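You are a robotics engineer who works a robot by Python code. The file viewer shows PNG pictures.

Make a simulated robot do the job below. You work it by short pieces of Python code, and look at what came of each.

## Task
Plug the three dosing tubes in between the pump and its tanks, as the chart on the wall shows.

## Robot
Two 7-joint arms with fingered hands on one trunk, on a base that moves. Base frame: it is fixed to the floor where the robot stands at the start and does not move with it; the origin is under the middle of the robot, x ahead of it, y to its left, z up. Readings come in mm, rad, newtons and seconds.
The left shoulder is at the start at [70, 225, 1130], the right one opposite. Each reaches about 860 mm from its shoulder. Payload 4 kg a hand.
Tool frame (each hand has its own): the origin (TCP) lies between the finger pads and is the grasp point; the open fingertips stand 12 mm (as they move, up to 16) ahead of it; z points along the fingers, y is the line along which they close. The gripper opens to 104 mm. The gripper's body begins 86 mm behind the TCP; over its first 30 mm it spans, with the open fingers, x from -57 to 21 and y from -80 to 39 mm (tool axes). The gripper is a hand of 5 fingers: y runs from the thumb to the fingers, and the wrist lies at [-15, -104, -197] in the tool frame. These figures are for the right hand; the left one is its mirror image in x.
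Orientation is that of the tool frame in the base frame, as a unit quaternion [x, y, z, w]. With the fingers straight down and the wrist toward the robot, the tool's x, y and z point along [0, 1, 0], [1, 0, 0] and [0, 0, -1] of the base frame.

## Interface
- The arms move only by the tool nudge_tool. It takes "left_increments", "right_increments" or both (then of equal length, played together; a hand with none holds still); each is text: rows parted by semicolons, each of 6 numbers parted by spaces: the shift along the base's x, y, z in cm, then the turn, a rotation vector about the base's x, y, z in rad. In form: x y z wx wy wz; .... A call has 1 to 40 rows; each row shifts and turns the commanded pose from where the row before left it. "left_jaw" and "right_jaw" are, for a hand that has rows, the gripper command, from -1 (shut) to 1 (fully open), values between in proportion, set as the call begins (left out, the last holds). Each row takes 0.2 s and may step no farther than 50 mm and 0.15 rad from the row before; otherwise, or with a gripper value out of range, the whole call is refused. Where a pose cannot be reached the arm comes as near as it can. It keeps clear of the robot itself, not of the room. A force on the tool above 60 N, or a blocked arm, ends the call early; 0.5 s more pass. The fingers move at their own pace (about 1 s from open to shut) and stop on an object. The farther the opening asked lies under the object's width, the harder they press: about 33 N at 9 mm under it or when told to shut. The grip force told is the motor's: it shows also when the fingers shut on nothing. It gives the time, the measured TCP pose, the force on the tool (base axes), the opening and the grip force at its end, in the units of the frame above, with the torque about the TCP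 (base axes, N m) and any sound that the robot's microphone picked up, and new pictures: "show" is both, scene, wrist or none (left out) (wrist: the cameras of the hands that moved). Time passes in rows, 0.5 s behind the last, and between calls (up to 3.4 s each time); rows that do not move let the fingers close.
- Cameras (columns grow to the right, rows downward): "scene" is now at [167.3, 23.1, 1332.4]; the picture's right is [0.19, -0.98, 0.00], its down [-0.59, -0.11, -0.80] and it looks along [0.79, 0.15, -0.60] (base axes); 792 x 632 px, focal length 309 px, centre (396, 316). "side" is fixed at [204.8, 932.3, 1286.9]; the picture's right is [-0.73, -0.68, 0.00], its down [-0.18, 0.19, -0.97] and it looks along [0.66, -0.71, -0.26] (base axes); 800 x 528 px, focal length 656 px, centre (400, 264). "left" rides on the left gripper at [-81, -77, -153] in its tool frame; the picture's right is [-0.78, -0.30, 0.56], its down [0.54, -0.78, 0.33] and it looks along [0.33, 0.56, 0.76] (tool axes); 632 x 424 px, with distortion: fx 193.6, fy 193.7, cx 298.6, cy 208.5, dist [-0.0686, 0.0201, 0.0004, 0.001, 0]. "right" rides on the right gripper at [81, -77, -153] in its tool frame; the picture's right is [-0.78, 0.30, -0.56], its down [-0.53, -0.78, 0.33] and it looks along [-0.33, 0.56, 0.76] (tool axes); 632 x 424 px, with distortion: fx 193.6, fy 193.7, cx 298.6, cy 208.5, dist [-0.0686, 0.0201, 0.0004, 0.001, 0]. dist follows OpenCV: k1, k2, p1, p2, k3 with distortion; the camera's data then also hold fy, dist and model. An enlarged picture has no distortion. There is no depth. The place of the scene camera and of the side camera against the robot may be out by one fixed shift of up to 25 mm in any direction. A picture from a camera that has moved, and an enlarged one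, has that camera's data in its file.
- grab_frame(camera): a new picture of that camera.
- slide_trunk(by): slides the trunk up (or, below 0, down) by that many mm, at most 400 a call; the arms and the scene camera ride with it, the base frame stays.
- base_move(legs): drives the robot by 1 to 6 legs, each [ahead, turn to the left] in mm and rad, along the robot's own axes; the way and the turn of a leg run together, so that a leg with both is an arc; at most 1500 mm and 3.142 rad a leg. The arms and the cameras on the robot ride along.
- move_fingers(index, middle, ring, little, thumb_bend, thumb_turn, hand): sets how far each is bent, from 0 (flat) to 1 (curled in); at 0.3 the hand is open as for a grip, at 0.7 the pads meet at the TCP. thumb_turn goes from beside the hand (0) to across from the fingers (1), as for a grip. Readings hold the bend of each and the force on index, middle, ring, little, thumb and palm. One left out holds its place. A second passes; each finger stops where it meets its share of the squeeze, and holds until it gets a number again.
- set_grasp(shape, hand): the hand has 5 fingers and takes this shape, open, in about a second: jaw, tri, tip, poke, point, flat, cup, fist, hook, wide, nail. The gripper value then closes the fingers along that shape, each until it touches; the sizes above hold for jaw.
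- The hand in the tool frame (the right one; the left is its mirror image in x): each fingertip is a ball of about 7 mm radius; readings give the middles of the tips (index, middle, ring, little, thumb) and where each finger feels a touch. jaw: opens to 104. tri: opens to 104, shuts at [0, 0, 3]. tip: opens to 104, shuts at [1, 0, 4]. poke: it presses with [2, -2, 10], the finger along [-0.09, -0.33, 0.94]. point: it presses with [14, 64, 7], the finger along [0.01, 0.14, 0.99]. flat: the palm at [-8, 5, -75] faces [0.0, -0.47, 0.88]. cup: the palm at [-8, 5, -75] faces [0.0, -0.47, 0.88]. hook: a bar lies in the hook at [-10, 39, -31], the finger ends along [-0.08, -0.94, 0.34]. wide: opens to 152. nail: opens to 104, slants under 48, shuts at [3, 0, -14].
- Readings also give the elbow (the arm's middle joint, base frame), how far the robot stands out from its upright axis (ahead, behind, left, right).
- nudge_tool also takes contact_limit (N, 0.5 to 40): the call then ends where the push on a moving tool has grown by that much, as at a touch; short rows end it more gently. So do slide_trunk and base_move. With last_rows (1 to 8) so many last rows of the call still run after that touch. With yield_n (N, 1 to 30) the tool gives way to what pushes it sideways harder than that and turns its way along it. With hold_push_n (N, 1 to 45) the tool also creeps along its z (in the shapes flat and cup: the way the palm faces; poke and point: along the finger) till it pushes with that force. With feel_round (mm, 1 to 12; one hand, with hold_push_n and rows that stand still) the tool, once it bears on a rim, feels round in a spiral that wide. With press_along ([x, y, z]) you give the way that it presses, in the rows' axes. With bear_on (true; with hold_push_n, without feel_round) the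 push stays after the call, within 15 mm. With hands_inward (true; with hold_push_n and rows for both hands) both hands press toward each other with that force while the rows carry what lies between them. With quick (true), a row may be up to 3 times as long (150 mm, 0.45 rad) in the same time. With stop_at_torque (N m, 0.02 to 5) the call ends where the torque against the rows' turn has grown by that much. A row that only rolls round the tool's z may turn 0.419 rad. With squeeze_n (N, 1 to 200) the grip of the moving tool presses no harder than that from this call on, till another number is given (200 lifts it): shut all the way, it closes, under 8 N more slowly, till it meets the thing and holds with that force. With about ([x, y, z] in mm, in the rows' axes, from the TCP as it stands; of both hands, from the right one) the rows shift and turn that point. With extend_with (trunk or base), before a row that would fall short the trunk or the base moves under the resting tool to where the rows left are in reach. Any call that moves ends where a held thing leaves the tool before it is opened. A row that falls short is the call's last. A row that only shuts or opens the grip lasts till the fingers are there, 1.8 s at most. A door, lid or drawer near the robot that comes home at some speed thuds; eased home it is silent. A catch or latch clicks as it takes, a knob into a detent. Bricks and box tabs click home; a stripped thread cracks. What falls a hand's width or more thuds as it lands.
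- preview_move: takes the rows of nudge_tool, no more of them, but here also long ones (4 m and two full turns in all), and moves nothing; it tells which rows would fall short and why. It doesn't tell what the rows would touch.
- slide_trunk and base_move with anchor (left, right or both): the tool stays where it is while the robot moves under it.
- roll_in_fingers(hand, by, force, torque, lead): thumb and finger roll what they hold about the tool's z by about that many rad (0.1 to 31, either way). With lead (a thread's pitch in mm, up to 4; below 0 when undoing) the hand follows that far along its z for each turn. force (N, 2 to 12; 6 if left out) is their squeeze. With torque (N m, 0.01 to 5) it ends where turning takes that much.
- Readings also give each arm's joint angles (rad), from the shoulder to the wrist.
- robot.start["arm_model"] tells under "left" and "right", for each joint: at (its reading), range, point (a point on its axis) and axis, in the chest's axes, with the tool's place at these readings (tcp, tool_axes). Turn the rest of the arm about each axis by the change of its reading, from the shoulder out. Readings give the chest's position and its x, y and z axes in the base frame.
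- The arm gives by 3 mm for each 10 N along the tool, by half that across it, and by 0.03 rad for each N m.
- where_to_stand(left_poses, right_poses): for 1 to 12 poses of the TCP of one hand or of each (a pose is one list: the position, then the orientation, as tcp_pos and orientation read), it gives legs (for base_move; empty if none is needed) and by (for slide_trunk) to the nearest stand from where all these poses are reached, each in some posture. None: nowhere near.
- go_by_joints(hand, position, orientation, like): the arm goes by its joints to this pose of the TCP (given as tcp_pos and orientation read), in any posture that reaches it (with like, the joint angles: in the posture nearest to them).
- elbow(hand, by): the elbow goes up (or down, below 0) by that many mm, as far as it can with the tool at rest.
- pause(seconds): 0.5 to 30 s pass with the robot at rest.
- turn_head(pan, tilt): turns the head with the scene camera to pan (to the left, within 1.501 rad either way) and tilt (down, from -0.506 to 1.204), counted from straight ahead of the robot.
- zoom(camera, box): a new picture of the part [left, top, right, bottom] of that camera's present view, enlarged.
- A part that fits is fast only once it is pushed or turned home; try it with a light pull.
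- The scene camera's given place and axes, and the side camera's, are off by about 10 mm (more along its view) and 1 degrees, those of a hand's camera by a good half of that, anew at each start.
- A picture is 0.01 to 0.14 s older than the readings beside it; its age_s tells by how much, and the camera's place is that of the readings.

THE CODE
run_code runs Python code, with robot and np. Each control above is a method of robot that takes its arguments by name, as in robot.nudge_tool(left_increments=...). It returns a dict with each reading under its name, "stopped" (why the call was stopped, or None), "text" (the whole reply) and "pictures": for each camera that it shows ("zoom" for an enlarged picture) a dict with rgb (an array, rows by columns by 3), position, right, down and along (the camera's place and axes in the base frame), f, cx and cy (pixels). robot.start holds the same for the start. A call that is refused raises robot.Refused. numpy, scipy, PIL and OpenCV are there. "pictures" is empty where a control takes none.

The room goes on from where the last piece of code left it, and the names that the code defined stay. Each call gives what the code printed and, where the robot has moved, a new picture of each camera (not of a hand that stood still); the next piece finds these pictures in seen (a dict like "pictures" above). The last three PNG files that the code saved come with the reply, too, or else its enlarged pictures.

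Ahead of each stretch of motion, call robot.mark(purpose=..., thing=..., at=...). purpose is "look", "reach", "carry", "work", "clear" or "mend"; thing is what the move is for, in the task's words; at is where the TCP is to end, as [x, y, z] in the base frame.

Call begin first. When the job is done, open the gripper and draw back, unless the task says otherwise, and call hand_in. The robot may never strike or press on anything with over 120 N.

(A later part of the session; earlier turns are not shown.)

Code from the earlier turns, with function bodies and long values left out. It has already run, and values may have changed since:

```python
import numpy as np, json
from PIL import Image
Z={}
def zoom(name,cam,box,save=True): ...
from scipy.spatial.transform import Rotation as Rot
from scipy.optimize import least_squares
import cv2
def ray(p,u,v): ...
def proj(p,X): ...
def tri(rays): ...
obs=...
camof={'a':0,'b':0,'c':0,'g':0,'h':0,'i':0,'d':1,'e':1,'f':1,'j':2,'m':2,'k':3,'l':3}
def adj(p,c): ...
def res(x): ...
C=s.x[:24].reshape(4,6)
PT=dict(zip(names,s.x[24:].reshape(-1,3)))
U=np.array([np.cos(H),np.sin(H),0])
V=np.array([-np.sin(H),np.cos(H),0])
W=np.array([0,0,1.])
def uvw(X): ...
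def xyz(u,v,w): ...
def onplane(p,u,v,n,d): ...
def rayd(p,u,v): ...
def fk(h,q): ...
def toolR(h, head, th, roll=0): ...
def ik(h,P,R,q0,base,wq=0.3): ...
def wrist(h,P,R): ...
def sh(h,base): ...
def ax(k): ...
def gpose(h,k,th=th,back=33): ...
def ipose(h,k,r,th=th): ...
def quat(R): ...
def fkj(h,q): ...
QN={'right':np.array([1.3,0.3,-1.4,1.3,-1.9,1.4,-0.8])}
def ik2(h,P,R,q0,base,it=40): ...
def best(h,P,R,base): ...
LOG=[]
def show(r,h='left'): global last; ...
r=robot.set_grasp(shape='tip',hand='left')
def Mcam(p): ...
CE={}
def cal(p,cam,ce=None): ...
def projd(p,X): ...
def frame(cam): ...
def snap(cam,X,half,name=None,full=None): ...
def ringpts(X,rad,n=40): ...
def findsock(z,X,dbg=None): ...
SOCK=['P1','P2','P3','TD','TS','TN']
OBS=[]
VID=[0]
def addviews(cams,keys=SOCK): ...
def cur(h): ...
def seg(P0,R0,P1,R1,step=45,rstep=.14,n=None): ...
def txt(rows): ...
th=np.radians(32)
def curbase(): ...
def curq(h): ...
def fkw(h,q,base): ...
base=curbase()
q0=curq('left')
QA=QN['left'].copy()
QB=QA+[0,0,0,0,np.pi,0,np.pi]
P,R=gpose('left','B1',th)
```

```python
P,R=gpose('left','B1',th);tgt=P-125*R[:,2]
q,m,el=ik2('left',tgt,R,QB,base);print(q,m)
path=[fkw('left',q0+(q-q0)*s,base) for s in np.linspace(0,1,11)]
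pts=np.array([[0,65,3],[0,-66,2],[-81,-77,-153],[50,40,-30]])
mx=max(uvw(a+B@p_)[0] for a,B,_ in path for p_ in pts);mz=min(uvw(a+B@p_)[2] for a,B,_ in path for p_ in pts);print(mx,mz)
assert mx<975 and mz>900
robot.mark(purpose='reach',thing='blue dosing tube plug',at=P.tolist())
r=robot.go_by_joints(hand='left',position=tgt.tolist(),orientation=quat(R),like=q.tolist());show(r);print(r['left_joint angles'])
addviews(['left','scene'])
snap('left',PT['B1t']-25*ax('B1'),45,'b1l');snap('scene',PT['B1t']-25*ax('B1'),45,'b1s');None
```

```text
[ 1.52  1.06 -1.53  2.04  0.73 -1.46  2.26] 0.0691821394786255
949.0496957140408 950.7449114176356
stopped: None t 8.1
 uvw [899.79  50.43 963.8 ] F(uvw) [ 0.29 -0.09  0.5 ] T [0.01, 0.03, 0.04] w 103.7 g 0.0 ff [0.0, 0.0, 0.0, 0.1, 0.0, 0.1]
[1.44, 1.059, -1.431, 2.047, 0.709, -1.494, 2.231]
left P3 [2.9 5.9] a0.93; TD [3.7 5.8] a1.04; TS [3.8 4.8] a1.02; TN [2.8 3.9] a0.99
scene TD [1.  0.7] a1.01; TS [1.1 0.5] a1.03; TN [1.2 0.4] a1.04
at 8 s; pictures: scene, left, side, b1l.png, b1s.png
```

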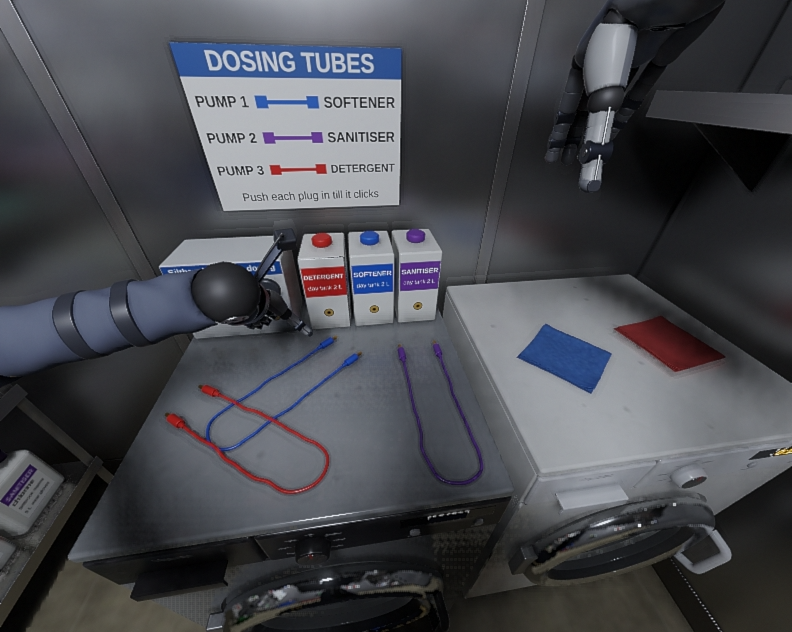

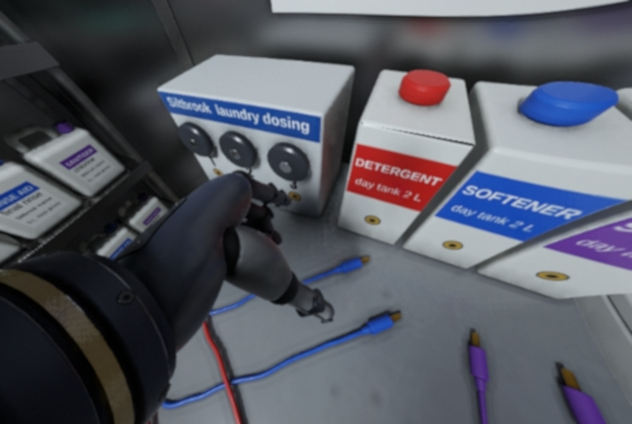

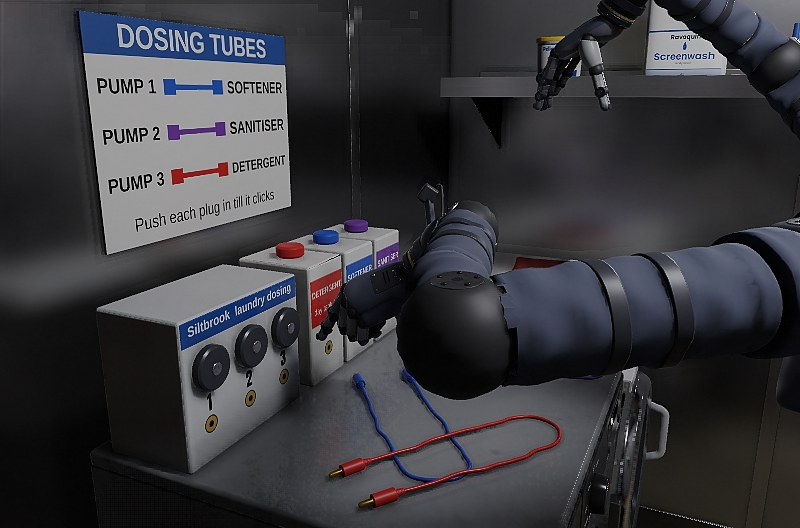

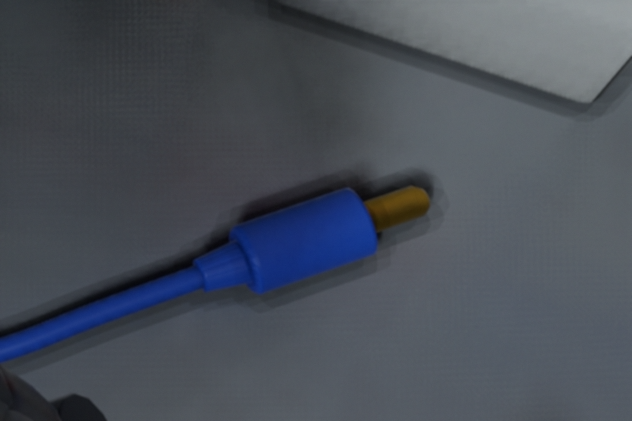

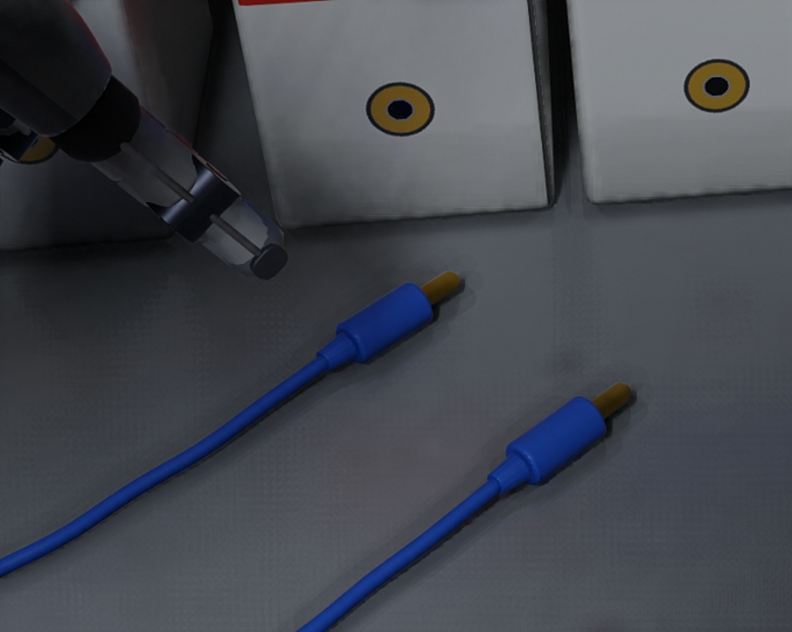

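```python
def mont(zs,name,w=None):
    ims=[Image.fromarray(z['rgb'] if isinstance(z,dict) else z) for z in zs]
    Wd=sum(i.width for i in ims);Hh=max(i.height for i in ims);m=Image.new('RGB',(Wd,Hh));x=0
    for i in ims:m.paste(i,(x,0));x+=i.width
    m.save(name+'.png')
for k in('B2','V1','V2'):snap('left',PT[k+'t']-25*ax(k),40,k+'l')
```

```text
at 8 s; pictures: B2l.png, V1l.png, V2l.png
```

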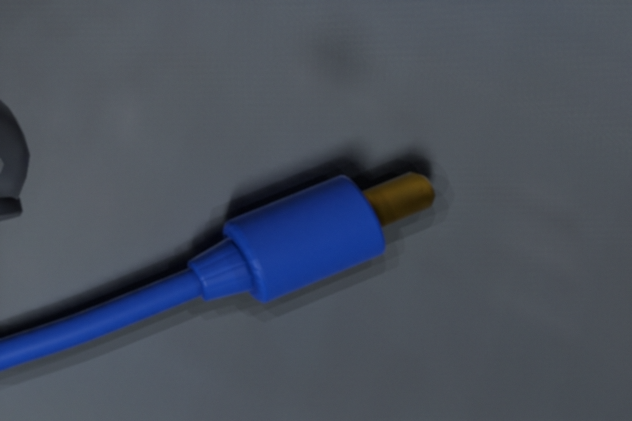

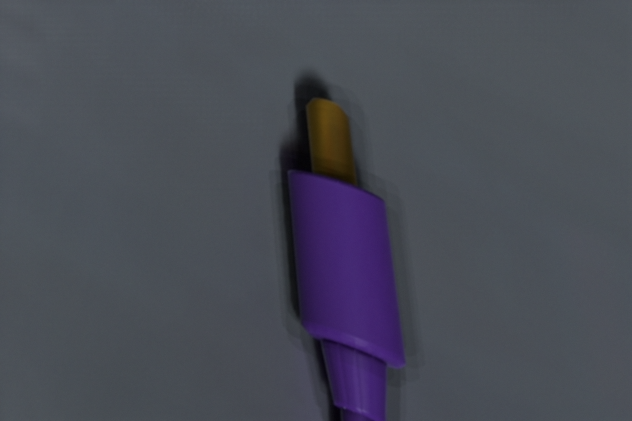

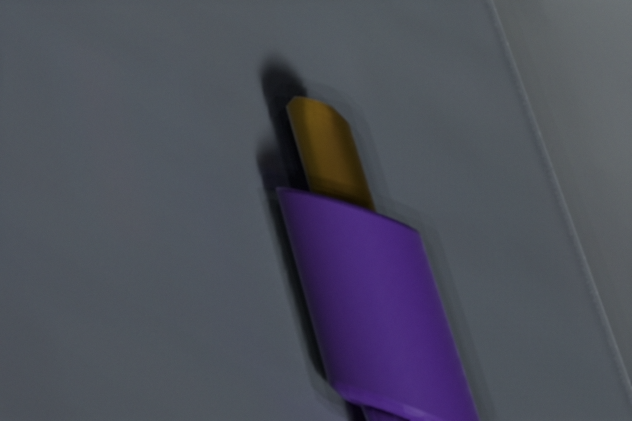

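```python
def addobs(name,k,uv,vid):
    z=Z[name];OBS.append((vid,z['cam'],k,{a:b for a,b in z.items() if a!='rgb'},np.array(uv,float)))
vl=[o[0] for o in OBS if o[1]=='left'][-1];vs=[o[0] for o in OBS if o[1]=='scene'][-1]
addobs('b1l','B1t',(427,199.5),vl);addobs('b1l','B1b',(200,274),vl);addobs('B2l','B2t',(431,188.5),vl);addobs('B2l','B2b',(196,281),vl)
addobs('V1l','V1t',(326,101),vl);addobs('V1l','V1b',(360,412),vl);addobs('V2l','V2t',(314,101),vl)
addobs('b1s','B1t',(457,278),vs);addobs('b1s','B1b',(325,360),vs);addobs('b1s','B2t',(628,390),vs);addobs('b1s','B2b',(497,484),vs)
CAMS=['scene','side','right','left']
def BA(verbose=True):
    keys=sorted({o[2] for o in OBS});vids=sorted({o[0] for o in OBS if o[1]!='side'});nk=len(keys)
    ci=np.array([CAMS.index(o[1]) for o in OBS]);ki=np.array([keys.index(o[2]) for o in OBS]);vi=np.array([vids.index(o[0]) if o[1]!='side' else -1 for o in OBS])
    M=np.array([Mcam(o[3]) for o in OBS]);Uu,_,Vt=np.linalg.svd(M);M=Uu@Vt;pos=np.array([o[3]['position'] for o in OBS])
    nx=np.array([(o[4]-[o[3]['cx'],o[3]['cy']])/o[3]['f'] for o in OBS]);sg=np.array([(.25 if o[0]>0 else .5) if len(o[2])==2 else .8 for o in OBS])
    def res(x):
        c=x[:24].reshape(4,6);P=x[24:24+3*nk].reshape(-1,3);v=np.r_[x[24+3*nk:].reshape(-1,6),np.zeros((1,6))]
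        cc=c[ci]+v[vi];d=np.einsum('nji,nj->ni',M,P[ki]-pos)-cc[:,:3];d=Rot.from_rotvec(-cc[:,3:]).apply(d)
        e=(d[:,:2]-nx*d[:,2:])/np.sqrt(1+(nx**2).sum(1))[:,None]/sg[:,None]
        pri=c/np.array([[15]*3+[.012]*3,[15]*3+[.012]*3,[5]*3+[.008]*3,[5]*3+[.008]*3])
        zs=np.array([P[keys.index(k)][2] for k in SOCK]);us=np.array([P[keys.index(k)]@U for k in SOCK]);vv=np.array([P[keys.index(k)]@V for k in SOCK])
        us=us-np.polyval(np.polyfit(vv,us,1),vv)
        return np.r_[e.ravel(),pri.ravel(),(v[:-1]/([.5]*3+[.0012]*3)).ravel(),(zs-zs.mean())/.2,us/.5]
    x0=np.r_[np.concatenate([CE[c] for c in CAMS]),np.concatenate([PT[k] for k in keys]),np.zeros(6*len(vids))]
    s=least_squares(res,x0,x_scale='jac',loss='soft_l1',f_scale=2)
    for i,c in enumerate(CAMS):CE[c]=s.x[6*i:6*i+6]
    for i,k in enumerate(keys):PT[k]=s.x[24+3*i:27+3*i]
    cov=np.linalg.inv(s.jac.T@s.jac);sd=np.sqrt(np.diag(cov))
    if verbose:
        print('cost',s.cost,'n',len(OBS))
        for i,c in enumerate(CAMS):print(c,CE[c][:3],np.degrees(CE[c][3:]),'sd',sd[6*i:6*i+3])
        for i,k in enumerate(keys):
            if verbose==1 or k in SOCK:print(k,uvw(PT[k]),sd[24+3*i:27+3*i])
BA()
```

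```text
cost 29.995824462810774 n 107
scene [21.67  2.97  1.81] [-0.53  0.39 -0.39] sd [2.69 3.45 3.39]
side [ 3.14 -5.34 25.26] [ 0.43 -0.31  0.04] sd [3.81 4.73 3.05]
right [4.65 1.1  0.91] [-0.16 -0.3  -0.04] sd [3.03 2.77 3.37]
left [-4.07 -3.1   2.76] [ 0.09  0.5  -0.08] sd [1.66 1.78 3.56]
B1b [928.14  11.95 858.58] [2.15 1.44 3.49]
B1t [963.8  -29.05 857.88] [2.25 1.46 3.51]
B2b [867.95 -41.63 858.53] [2.14 1.46 3.5 ]
B2t [903.99 -82.72 857.88] [2.23 1.5  3.5 ]
P1 [999.89 256.08 900.54] [2.09 1.46 3.42]
P2 [1000.27  181.32  900.56] [2.06 1.4  3.41]
P3 [1000.73  106.19  900.5 ] [2.07 1.37 3.41]
R1b [821.24 186.38 859.45] [2.05 1.53 3.52]
R1t [849.63 232.92 857.84] [2.05 1.53 3.51]
R2b [758.45 224.27 859.05] [2.04 1.62 3.59]
R2t [791.36 267.8  857.56] [2.05 1.63 3.56]
TD [1001.45  -14.08  900.52] [2.15 1.41 3.41]
TN [1002.62 -223.79  900.52] [2.48 1.67 3.42]
TS [1002.03 -118.92  900.54] [2.28 1.52 3.41]
V1b [ 864.72 -170.18  857.58] [2.35 1.62 3.51]
V1t [ 918.36 -167.62  857.93] [2.41 1.61 3.51]
V2b [ 866.68 -249.52  858.44] [2.59 1.74 3.55]
V2t [ 920.94 -247.61  857.85] [2.6  1.73 3.51]
at 8 s; pictures: none, as the robot has not moved
```

```python
H=np.radians(17.85);U=np.array([np.cos(H),np.sin(H),0]);V=np.array([-np.sin(H),np.cos(H),0])
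CMD={}
def go(h,wps,jaw=None,step=45,rstep=.14,**kw):
    P0,R0=CMD.get(h) or cur(h);rows=[]
    for w in wps:
        P1,R1=w[0],(R0 if w[1] is None else w[1]);rows+=seg(P0,R0,P1,R1,w[2] if len(w)>2 else step,rstep);P0,R0=P1,R1
    a={h+'_increments':txt(rows)}
    if kw.pop('preview',False):
        t=robot.preview_move(**a)['text'];print(len(rows),'rows',t);return t
    if jaw is not None:a[h+'_jaw']=jaw
    r=robot.nudge_tool(**a,**kw);show(r,h);P,R=cur(h)
    print(' err',uvw(P-P0),np.degrees(Rot.from_matrix(R@R0.T).as_rotvec()),'tips',r[h+'_fingertips'][0],r[h+'_fingertips'][4]);return r
def jw(w):return -1+2*w/104
G,R=gpose('left','B1',th);Pg=G-R@[-0.5,0,6]
r=go('left',[(Pg+[0,0,28],R)],jaw=jw(38),step=25)
addviews(['left'])
snap('left',G,45,'b1l');snap('scene',G,45,'b1s');snap('side',G,45,'b1d');None
```

```text
stopped: None t 9.4
 uvw [938.94  -4.11 893.2 ] F(uvw) [-0.47 -0.16  0.6 ] T [0.01, -0.03, 0.0] w 43.0 g 10.1 ff [0.0, 0.0, 0.0, 0.0, 0.0, 0.0]
 | left joints allow a turn about the tool's z of: [6.283, -1.396]
 err [-0.82  2.25  2.5 ] [0.12 0.03 0.32] tips [-1.2, 27.1, 4.3] [-0.1, -29.9, 3.6]
left P1 [-1.3  0.7] a1.07; P2 [-0.7  0.7] a1.03; TD [0.4 0.7] a1.04; TS [1.3 0.8] a1.05; TN [2.2 0.9] a1.04
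at 9 s; pictures: scene, left, side, b1l.png, b1s.png, b1d.png
```

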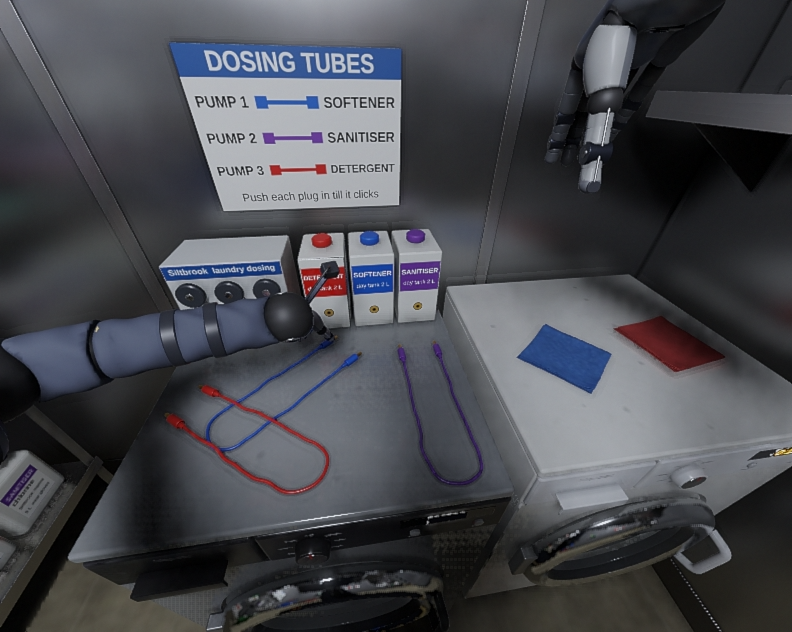

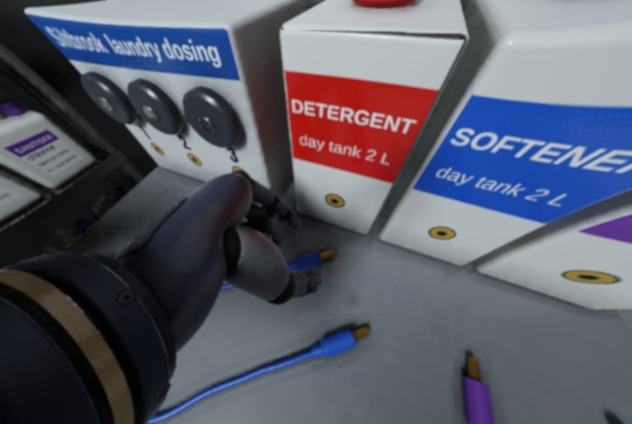

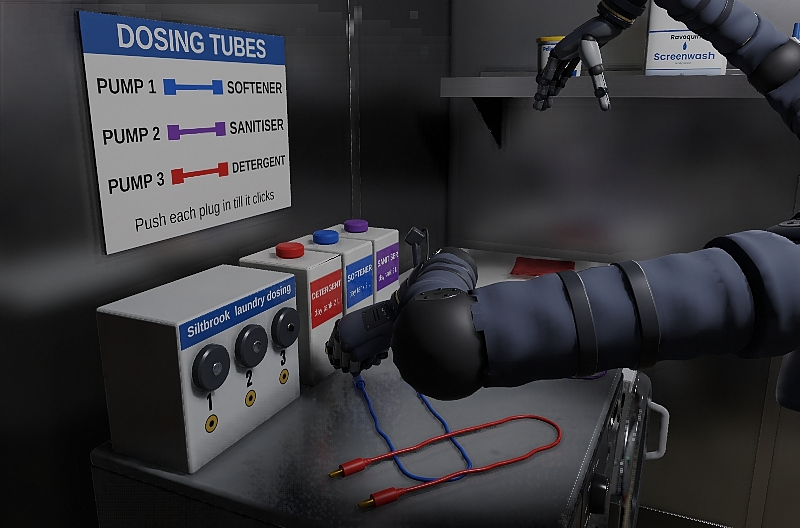

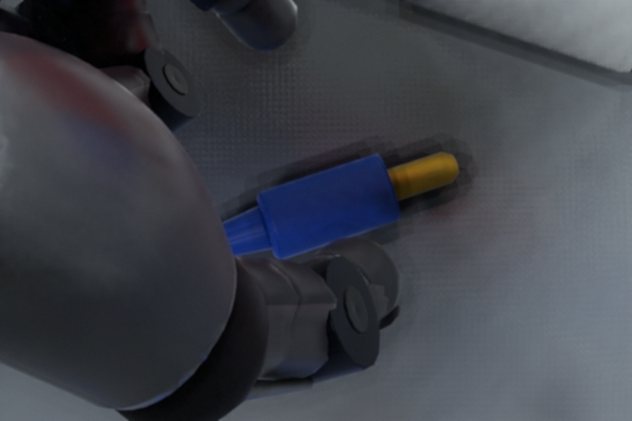

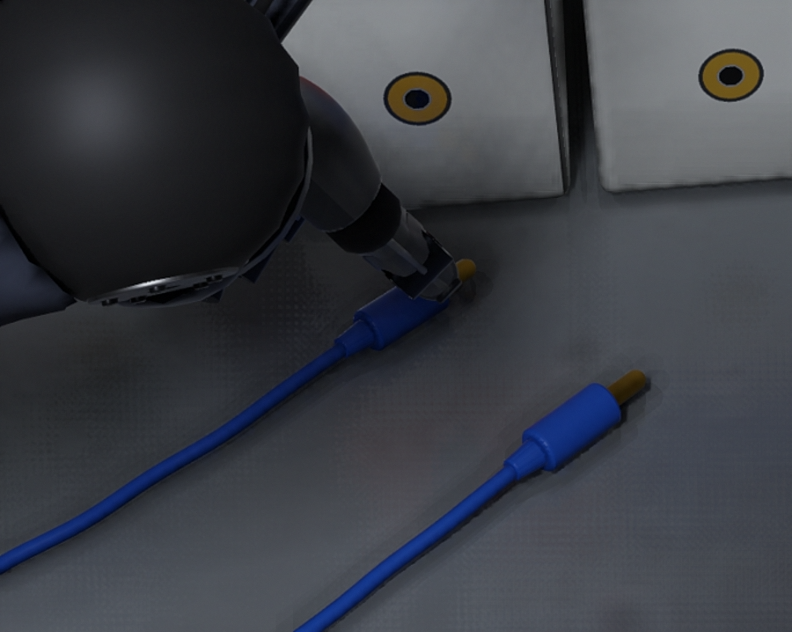

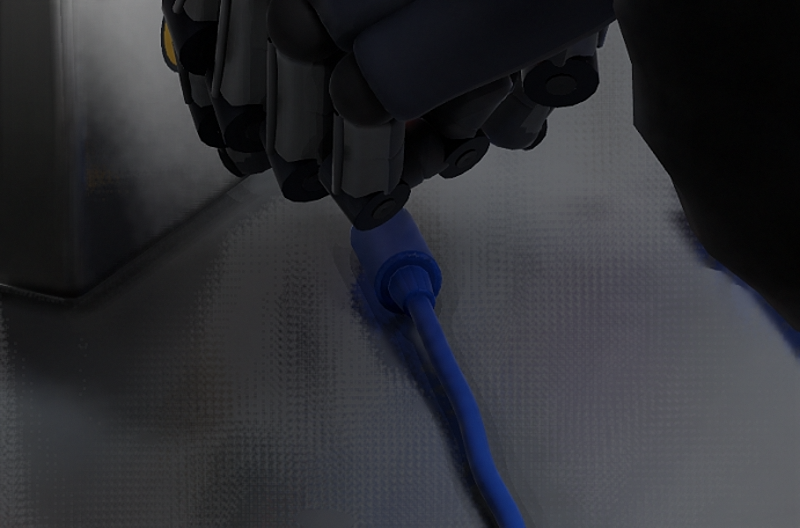

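```python
vl=[o[0] for o in OBS if o[1]=='left'][-1]
addobs('b1l','B1t',(458,166),vl)
BA(2)
r=robot.grab_frame(camera='left');print(r.keys());print(r['text'])
G,R=gpose('left','B1',th);P,Rc=cur('left');print(uvw(G),Rc.T@(G-P),Rc.T@(G+[0,0,28]-P),uvw(tgt))
```

```text
cost 32.04847560143001 n 113
scene [21.66  2.64  1.81] [-0.56  0.4  -0.39] sd [2.66 3.44 3.38]
side [ 3.72 -4.84 27.12] [ 0.47 -0.3   0.08] sd [3.66 4.65 2.82]
right [4.46 1.15 0.66] [-0.18 -0.28 -0.04] sd [2.98 2.75 3.34]
left [-4.56 -3.11  2.92] [ 0.1   0.58 -0.05] sd [1.37 1.7  3.55]
P1 [1000.2   250.15  901.2 ] [1.82 1.38 3.35]
P2 [1000.26  175.47  901.2 ] [1.82 1.34 3.35]
P3 [1000.36  100.46  901.14] [1.85 1.32 3.35]
TD [1000.43  -19.58  901.17] [1.95 1.37 3.34]
TN [1000.48 -229.    901.18] [2.31 1.59 3.35]
TS [1000.46 -124.27  901.19] [2.1  1.46 3.35]
dict_keys(['stopped', 'text', 'taken', 'pictures'])
taken
[941.17  -9.2  858.65] [13.76 -1.72 32.13] [-1.04 -1.67  8.37] [899.28  45.9  965.18]
at 9 s; pictures: none, as the robot has not moved
```

```python
def orth(M):
    a,_,b=np.linalg.svd(M);return a@b
TC={}
for h in('left','right'):
    p=robot.start['pictures'][h];Rt=Rot.from_quat(robot.start[h+'_orientation']).as_matrix()
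    TC[h]=(Rt.T@(p['position']-np.array(robot.start[h+'_tcp_pos'])),Rt.T@orth(Mcam(p)));print(TC[h])
def tcp_of(p,h):
    Rt=orth(Mcam(p))@TC[h][1].T;return p['position']-Rt@TC[h][0],Rt
def now(h):return tcp_of(frame(h),h)
P,Rc=now('left');print(uvw(P),uvw(cur('left')[0]),uvw(Pg+[0,0,28]),np.degrees(Rot.from_matrix(Rc@R.T).as_rotvec()))
print(uvw(tcp_of(seen['left'],'left')[0]))
```

```text
(array([ -81.9,  -76.7, -154.5]), array([[-0.78,  0.53,  0.33],
       [-0.3 , -0.78,  0.55],
       [ 0.56,  0.33,  0.76]]))
(array([  82.22,  -76.92, -152.98]), array([[-0.78, -0.53, -0.34],
       [ 0.29, -0.78,  0.56],
       [-0.56,  0.33,  0.76]]))
[940.1   -5.8  891.98] [938.94  -4.11 893.2 ] [939.76  -6.36 890.7 ] [0.2  0.12 0.35]
[940.1   -5.8  891.98]
at 9 s; pictures: none, as the robot has not moved
```

```python
for h,sx in(('left',-1),('right',1)):TC[h]=(np.array([sx*81.4,-77,-153.3]),TC[h][1])
def est(h):
    a,A=now(h);b,B=cur(h)
    if np.linalg.norm(a-b)<2.5:return (a+b)/2,orth(A+B)
    return a,A
CMD['left']=now('left')
Pg=G-R@[-0.5,-0.8,4]
r=go('left',[(Pg+[0,0,6],R,5),(Pg+[0,0,-5],R,1)],contact_limit=2.5);CMD.clear()
print(uvw(now('left')[0]),uvw(Pg))
snap('left',G,40,'b1l');None
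```

```text
stopped: stopped in row 14 (left hand): the force on the tool changed by as much as was asked; the commanded pose now lies on the row's line, as far along as the tool got t 12.7
 uvw [938.31  -7.69 862.3 ] F(uvw) [0.25 0.13 1.2 ] T [-0.03, 0.02, -0.03] w 41.3 g 0.1 ff [0.0, 0.0, 0.1, 0.0, 0.2, 0.0]
 | left joints allow a turn about the tool's z of: [6.283, -1.571]
 | stopped in row 14 (left hand): the force on the tool changed by as much as was asked; the commanded pose now lies on the row's line, as far along as the tool got
 err [-1.81 -0.94  5.53] [-0.4   0.14 -0.16] tips [0.1, 26.0, 3.1] [0.1, -27.2, 2.8]
[940.23  -7.67 862.39] [940.12  -6.75 861.77]
at 13 s; pictures: scene, left, side, b1l.png
```

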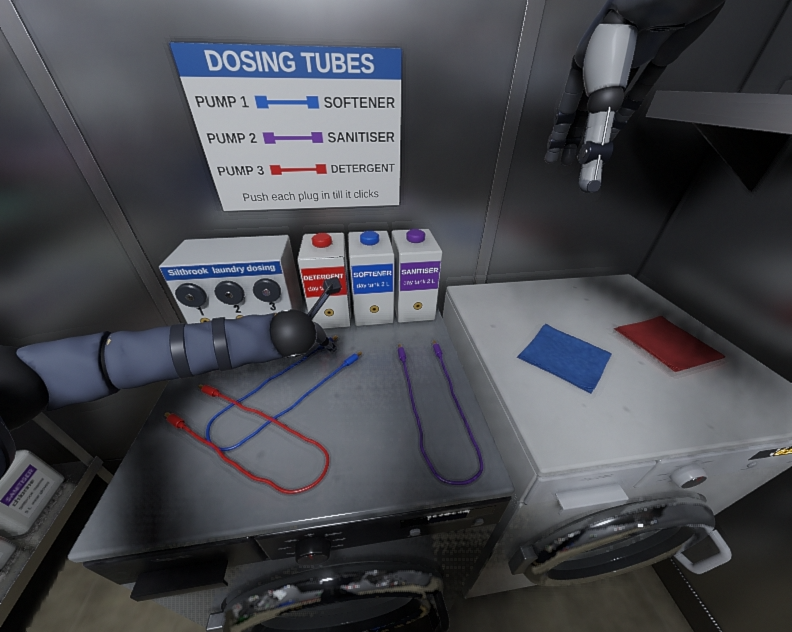

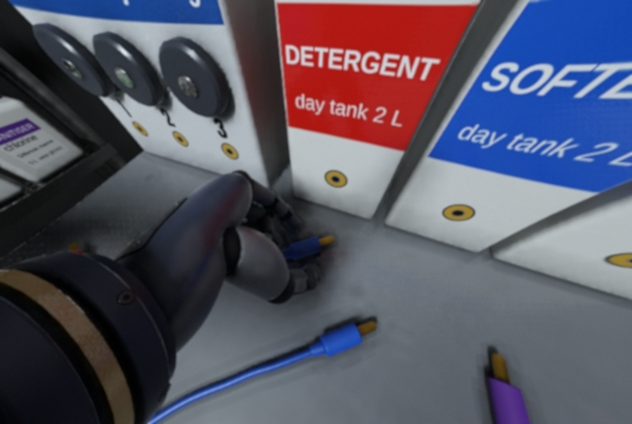

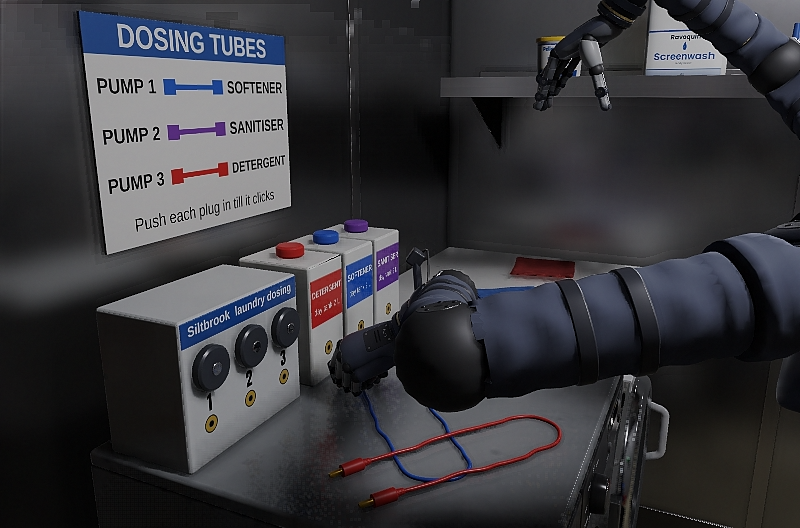

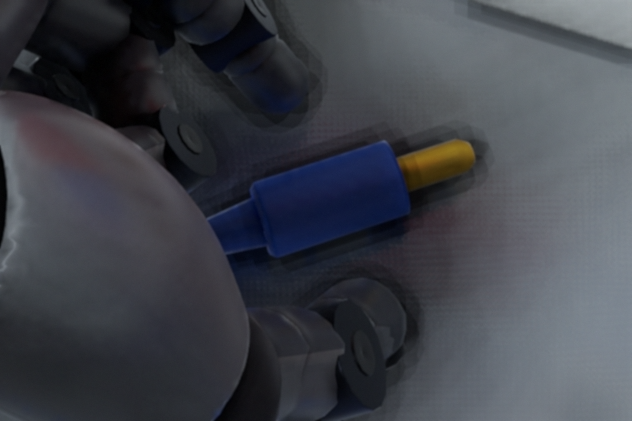

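```python
r=robot.nudge_tool(left_increments='0 0 0 0 0 0',left_jaw=-1,squeeze_n=25);show(r);print(r['left_fingertips'],r['left_bend'])
snap('left',G,40,'b1l');None
```

```text
stopped: None t 13.4
 uvw [938.38  -7.81 862.6 ] F(uvw) [ 0.01 -0.63  1.5 ] T [0.01, 0.0, 0.0] w 24.9 g 0.0 ff [0.1, 0.0, 0.1, 0.0, 0.3, 0.1]
 | left joints allow a turn about the tool's z of: [6.283, -1.571]
[[0.2, 20.6, 3.6], [8.8, -3.5, -47.0], [25.0, -6.5, -55.0], [37.5, -8.2, -60.3], [-1.5, -21.3, 3.7]] [0.59, 0.93, 0.95, 0.96, 0.6, 1.0]
at 13 s; pictures: scene, left, side, b1l.png
```

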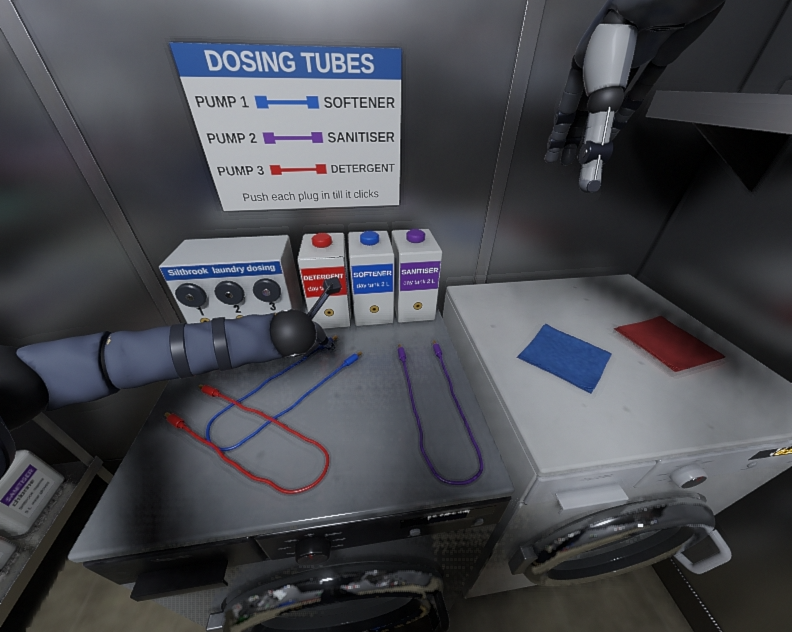

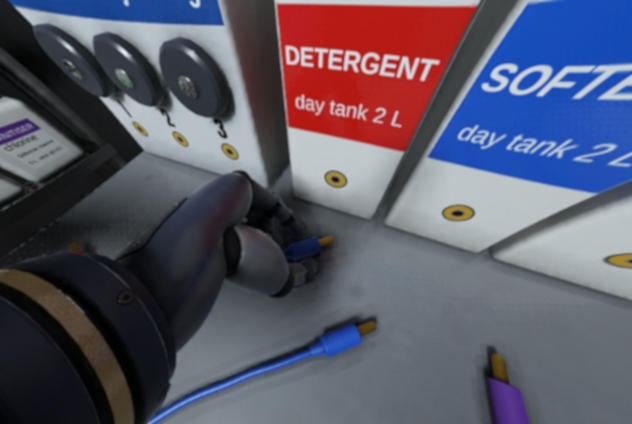

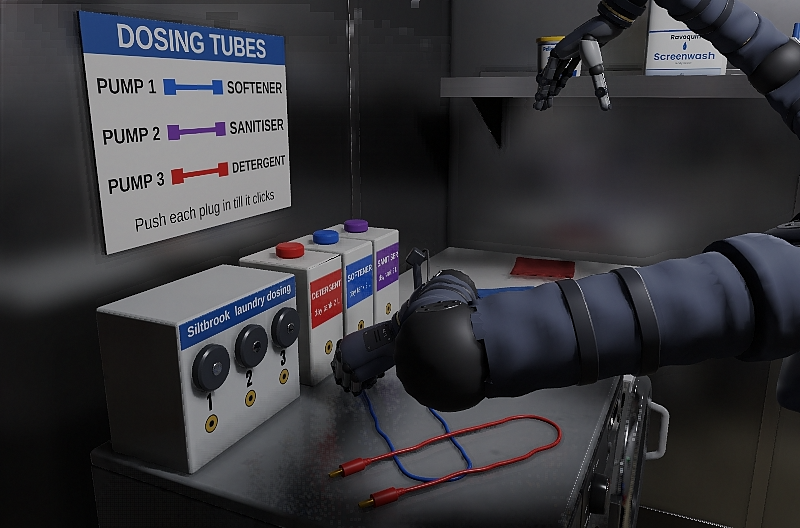

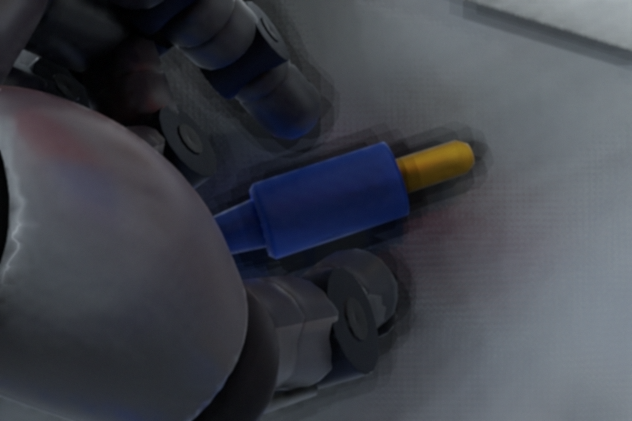

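```python
r=robot.pause(seconds=1.0);show(r);print(r['left_fingertips'],r['left_bend'])
snap('left',G,40,'b1l');None
```

```text
stopped: None t 14.4
 uvw [938.44  -7.94 862.7 ] F(uvw) [ 0.82 -0.05  1.6 ] T [-0.03, 0.01, 0.02] w 7.7 g 10.6 ff [17.3, 0.0, 0.0, 0.1, 17.4, 0.0]
[[-1.8, 9.0, 4.2], [8.5, -2.4, -49.1], [24.9, -7.4, -57.5], [35.9, -7.7, -64.1], [0.5, -13.6, 3.6]] [0.68, 0.94, 0.97, 0.98, 0.66, 1.0]
at 14 s; pictures: scene, left, side, b1l.png
```

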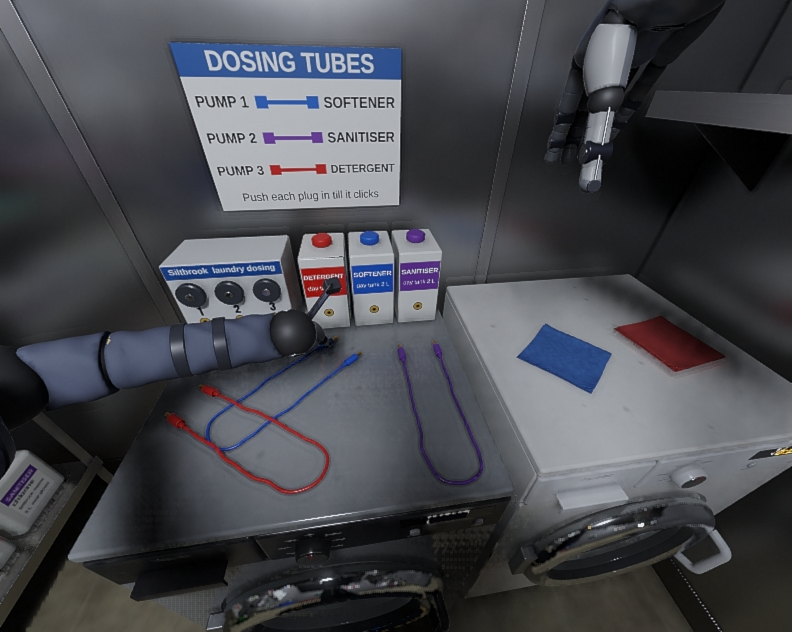

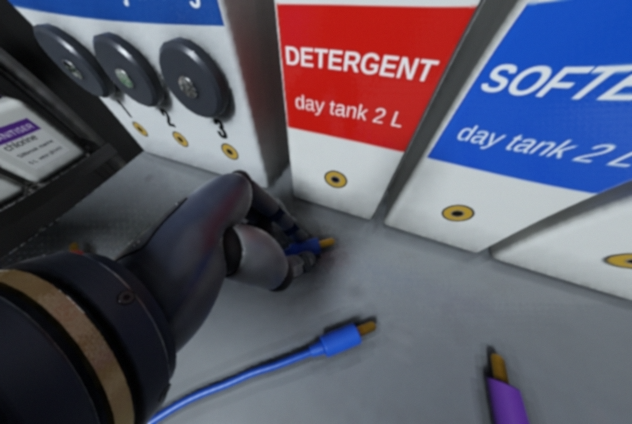

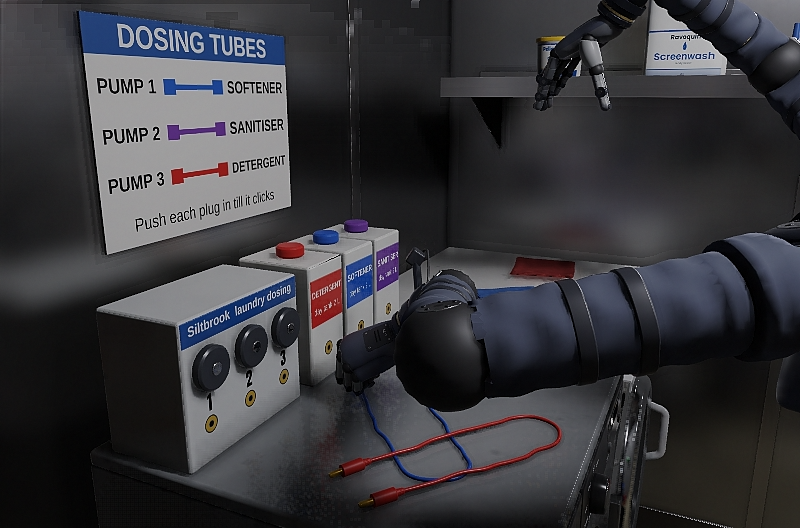

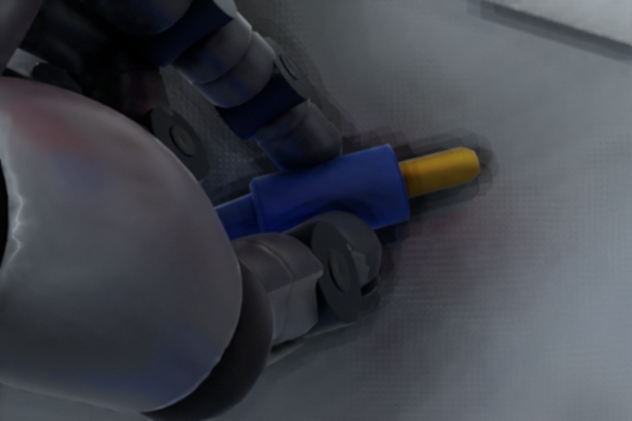

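```python
from PIL import ImageDraw
DIM=np.array([3.2,15.,7.8,30.])
def rbox(s,r,s0,s1,rad,c):
    a=np.abs(s-(s0+s1)/2)-((s1-s0)/2-c);b=r-(rad-c)
    return np.hypot(np.maximum(a,0),np.maximum(b,0))+np.minimum(np.maximum(a,b),0)-c
def sdf(X,tip,a,dim):
    d=X-tip;s=-(d@a);r=np.linalg.norm(d+s[...,None]*a,axis=-1)
    rp,Lp,rb,Lb=dim
    return np.minimum(np.minimum(rbox(s,r,0,Lp+5,rp,2.0),rbox(s,r,Lp,Lp+Lb,rb,1.0)),rbox(s,r+(s-Lp-Lb)*.11,Lp+Lb-3,Lp+Lb+10,rb*.66,.3)),s
def masks(rgb,col):
    im=cv2.GaussianBlur(rgb.astype(np.float32),(0,0),1.0);R_,G_,B_=im[...,0],im[...,1],im[...,2];S=im.sum(2)/3+8
    f={'B':(B_-(R_+G_)/2)/S,'R':(R_-(G_+B_)/2)/S,'V':np.minimum(1.9*(R_-G_),(B_-G_)*.9)/S}[col]
    y=np.minimum(G_-B_,(R_-B_))/S*((R_-G_)<.75*(G_-B_)+4)
    return f,y
def contour(z,col,t=(.55,.38)):
    f,y=masks(z['rgb'],col);m=((f>t[0])|(y>t[1])).astype(np.uint8)
    m=cv2.morphologyEx(m,cv2.MORPH_CLOSE,np.ones((7,7),np.uint8));m=cv2.morphologyEx(m,cv2.MORPH_OPEN,np.ones((3,3),np.uint8))
    cs,_=cv2.findContours(m,cv2.RETR_EXTERNAL,cv2.CHAIN_APPROX_NONE)
    cs=[c[:,0,:] for c in cs if len(c)>40]
    return (np.concatenate(cs)+.5)[::3] if cs else np.zeros((0,2))
def raysd(p,px,tip,a,dim):
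    d=p['along']+np.outer((px[:,0]-p['cx'])/p['f'],p['right'])+np.outer((px[:,1]-p['cy'])/p['f'],p['down']);d/=np.linalg.norm(d,axis=1)[:,None]
    t0=d@(tip-25*a-p['position']);t=t0[:,None]+np.linspace(-32,32,129)
    v,s=sdf(p['position']+d[:,None,:]*t[...,None],tip,a,dim);i=v.argmin(1);j=np.arange(len(i));return v[j,i],s[j,i]
def avec(az,el):return np.array([np.cos(az)*np.cos(el),np.sin(az)*np.cos(el),np.sin(el)])
def fitplug(views,col,tip,a,prior=None,freedim=False,gates=(6,2.5,1.2)):
    # views: list of (zoom picture, calibrated camera)
    x=np.r_[tip,np.arctan2(a[1],a[0]),np.arcsin(a[2]),DIM];cs=[contour(z,col) for z,_ in views]
    for gate in gates:
        sel=[]
        for (z,p),c in zip(views,cs):
            v,s=raysd(p,c,x[:3],avec(*x[3:5]),x[5:]);sel.append(c[(np.abs(v)<gate)&(s<x[6]+x[8]+8)])
        def res(y):
            dim=y[5:] if freedim else DIM;aa=avec(*y[3:5]);r=[raysd(p,c,y[:3],aa,dim)[0]/(gate/4)*.5 for (z,p),c in zip(views,sel) if len(c)]
            r=np.concatenate(r);r=np.sign(r)*np.sqrt(np.log1p((2*r)**2))/2
            return np.r_[r,prior(y[:3],aa) if prior else [],(y[5:]-DIM)*(.01 if freedim else 1)]
        s=least_squares(res,x,x_scale=[1,1,1,.03,.03,1,1,1,1],diff_step=None,max_nfev=40);x=s.x
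    return x[:3],avec(*x[3:5]),x[5:],[len(c) for c in sel]
def overlay(z,p,tip,a,dim=None,extra=()):
    dim=DIM if dim is None else dim;im=Image.fromarray(z['rgb']).copy();d=ImageDraw.Draw(im)
    e1=np.cross(a,W);e1/=np.linalg.norm(e1);e2=np.cross(a,e1);t=np.linspace(0,2*np.pi,48)
    for segs in([(0,dim[0]-1.3),(1.8,dim[0]),(dim[1],dim[0])],[(dim[1]+.2,dim[2]),(dim[1]+dim[3]-.2,dim[2])]):
        pts=np.array([proj(p,tip-s*a+r*(np.cos(k)*e1+np.sin(k)*e2)) for s,r in segs for k in t],np.float32)
        hl=cv2.convexHull(pts)[:,0,:];d.line([tuple(q) for q in hl]+[tuple(hl[0])],fill=(0,255,0))
    for X,rad in extra:
        c=proj(p,X);rr=rad*p['f']/((X-p['position'])@p['along']);d.ellipse([c[0]-rr,c[1]-rr,c[0]+rr,c[1]+rr],outline=(255,255,0))
    return np.array(im)
for n,cam in(('h','scene'),('f','side'),('i','scene'),('g','scene'),('e','side')):Z[n]['cam']=cam
for k,ns in(('B2',['h','f','B2l']),('V1',['i','f','V1l']),('R2',['g','e'])):
    vw=[(Z[n],cal(Z[n],Z[n]['cam'])) for n in ns];d=PT[k+'t']-PT[k+'b']
    t,a,dm,n=fitplug(vw,k[0],PT[k+'t'],d/np.linalg.norm(d),freedim=True);print(k,uvw(t),uvw(a),dm,n)
    if k=='B2':mont([overlay(z,p,t,a,dm) for z,p in vw[1:]],'ov')
```

```text
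B2 [903.23 -86.09 858.4 ] [ 0.66 -0.75  0.03] [ 2.9  15.16  7.64 28.09] [142, 40, 172]
V1 [ 916.85 -171.73  859.01] [ 1.    0.03 -0.  ] [ 2.92 15.82  6.56 27.52] [98, 94, 223]
R2 [792.1  262.45 857.84] [ 0.61  0.79 -0.04] [ 3.09 14.86  7.28 28.16] [124, 130]
at 14 s; pictures: ov.png
```

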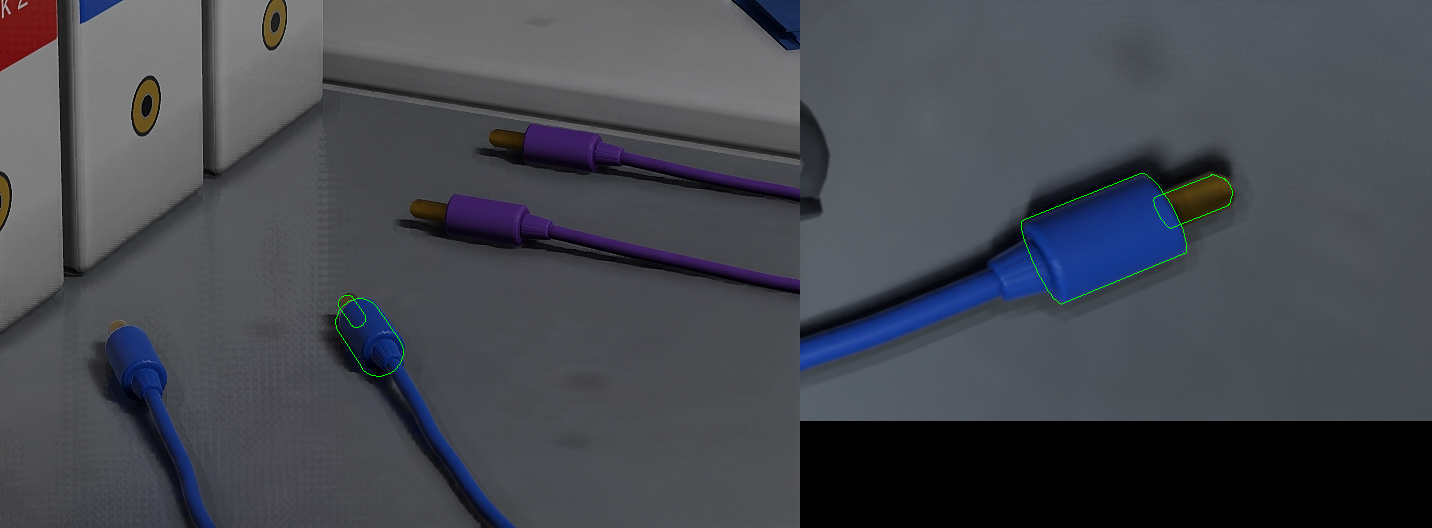

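```python
DIM=np.array([3.0,15.3,7.3,28.])
z=Z['b1l'];p=cal(z,'left');Pt,Rt=tcp_of(z,'left')
t,a,dm,n=fitplug([(z,p)],'B',PT['B1t'],ax('B1'),prior=lambda t,a:[(t[2]-858.4)/.2,a[2]/.01]);print(uvw(t),uvw(a),n)
tips=[Pt+Rt@np.array(last['left_fingertips'][i]) for i in(0,4)]
for X in tips:
    d=X-t;s=-(d@a);print('s',s,'off',d+s*a,np.linalg.norm(d+s*a))
Image.fromarray(overlay(z,p,t,a,extra=[(X,7) for X in tips])).resize((1264,842),Image.LANCZOS).save('ov.png')
print(last['text'])
snap('side',G,35,'b1d');snap('right',G,35,'b1r');None
```

```text
[961.61 -34.69 858.43] [ 0.61 -0.79 -0.  ] [135]
s 30.90999569147056 off [4.94 7.19 1.79] 8.907985801683996
s 32.0585810166165 off [ -7.9  -11.51   1.2 ] 14.013461740718261
time: 14.4
left_tcp_pos: [895.7, 280.1, 862.7]
left_orientation: [0.261, 0.924, -0.079, 0.266]
left_contact_force: [0.8, 0.2, 1.6]
left_mean force: [0.16, 0.14, 0.96]
left_ft_torque: [-0.03, 0.01, 0.02]
left_grip_width: 7.7
left_grasp_force: 10.6
left_shape: tip
left_bend: [0.68, 0.94, 0.97, 0.98, 0.66, 1.0]
left_finger forces: [17.3, 0.0, 0.0, 0.1, 17.4, 0.0]
left_fingertips: [[-1.8, 9.0, 4.2], [8.5, -2.4, -49.1], [24.9, -7.4, -57.5], [35.9, -7.7, -64.1], [0.5, -13.6, 3.6]]
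left_touch: [[-0.7, 5.7, 5.4], -, -, -, [-0.1, -9.3, 4.2]]
left_joint angles: [1.292, 0.848, -1.532, 1.782, 0.522, -1.33, 2.337]
left_elbow: [552.1, 493.5, 1066.2]
right_tcp_pos: [760.9, -71.7, 1266.6]
right_orientation: [0.714, 0.7, 0.0, 0.0]
right_contact_force: [0.5, 0.3, -0.1]
right_mean force: [-0.16, 0.17, 0.08]
right_ft_torque: [0.02, -0.02, -0.03]
right_grip_width: 103.9
right_grasp_force: 0.0
right_shape: jaw
right_bend: [0.3, 0.3, 0.3, 0.3, 0.3, 0.97]
right_finger forces: [0.1, 0.1, 0.0, 0.0, 0.1, 0.1]
right_fingertips: [[6.4, 58.1, 2.8], [-11.4, 59.8, 4.6], [-27.9, 59.2, -0.1], [-43.5, 57.2, -18.7], [-0.3, -59.6, 2.2]]
right_joint angles: [2.286, 0.515, -1.485, 1.525, -1.515, 1.693, -2.124]
right_elbow: [529.9, -335.1, 1327.1]
trunk travel left (down, up): [-624.0, 316.0]
robot x, y, heading: [243.6, 44.7, -0.017]
stands out: [663.0, 270.0, 527.0, 439.0]
chest position: [246.7, 42.7, 1129.4]
chest axes: [[0.9998, -0.0197, -0.0002], [0.0197, 0.9998, 0.0001], [0.0002, -0.0001, 1.0]]
head pan, tilt: [0.194, 0.639]
at 14 s; pictures: ov.png, b1d.png, b1r.png
```

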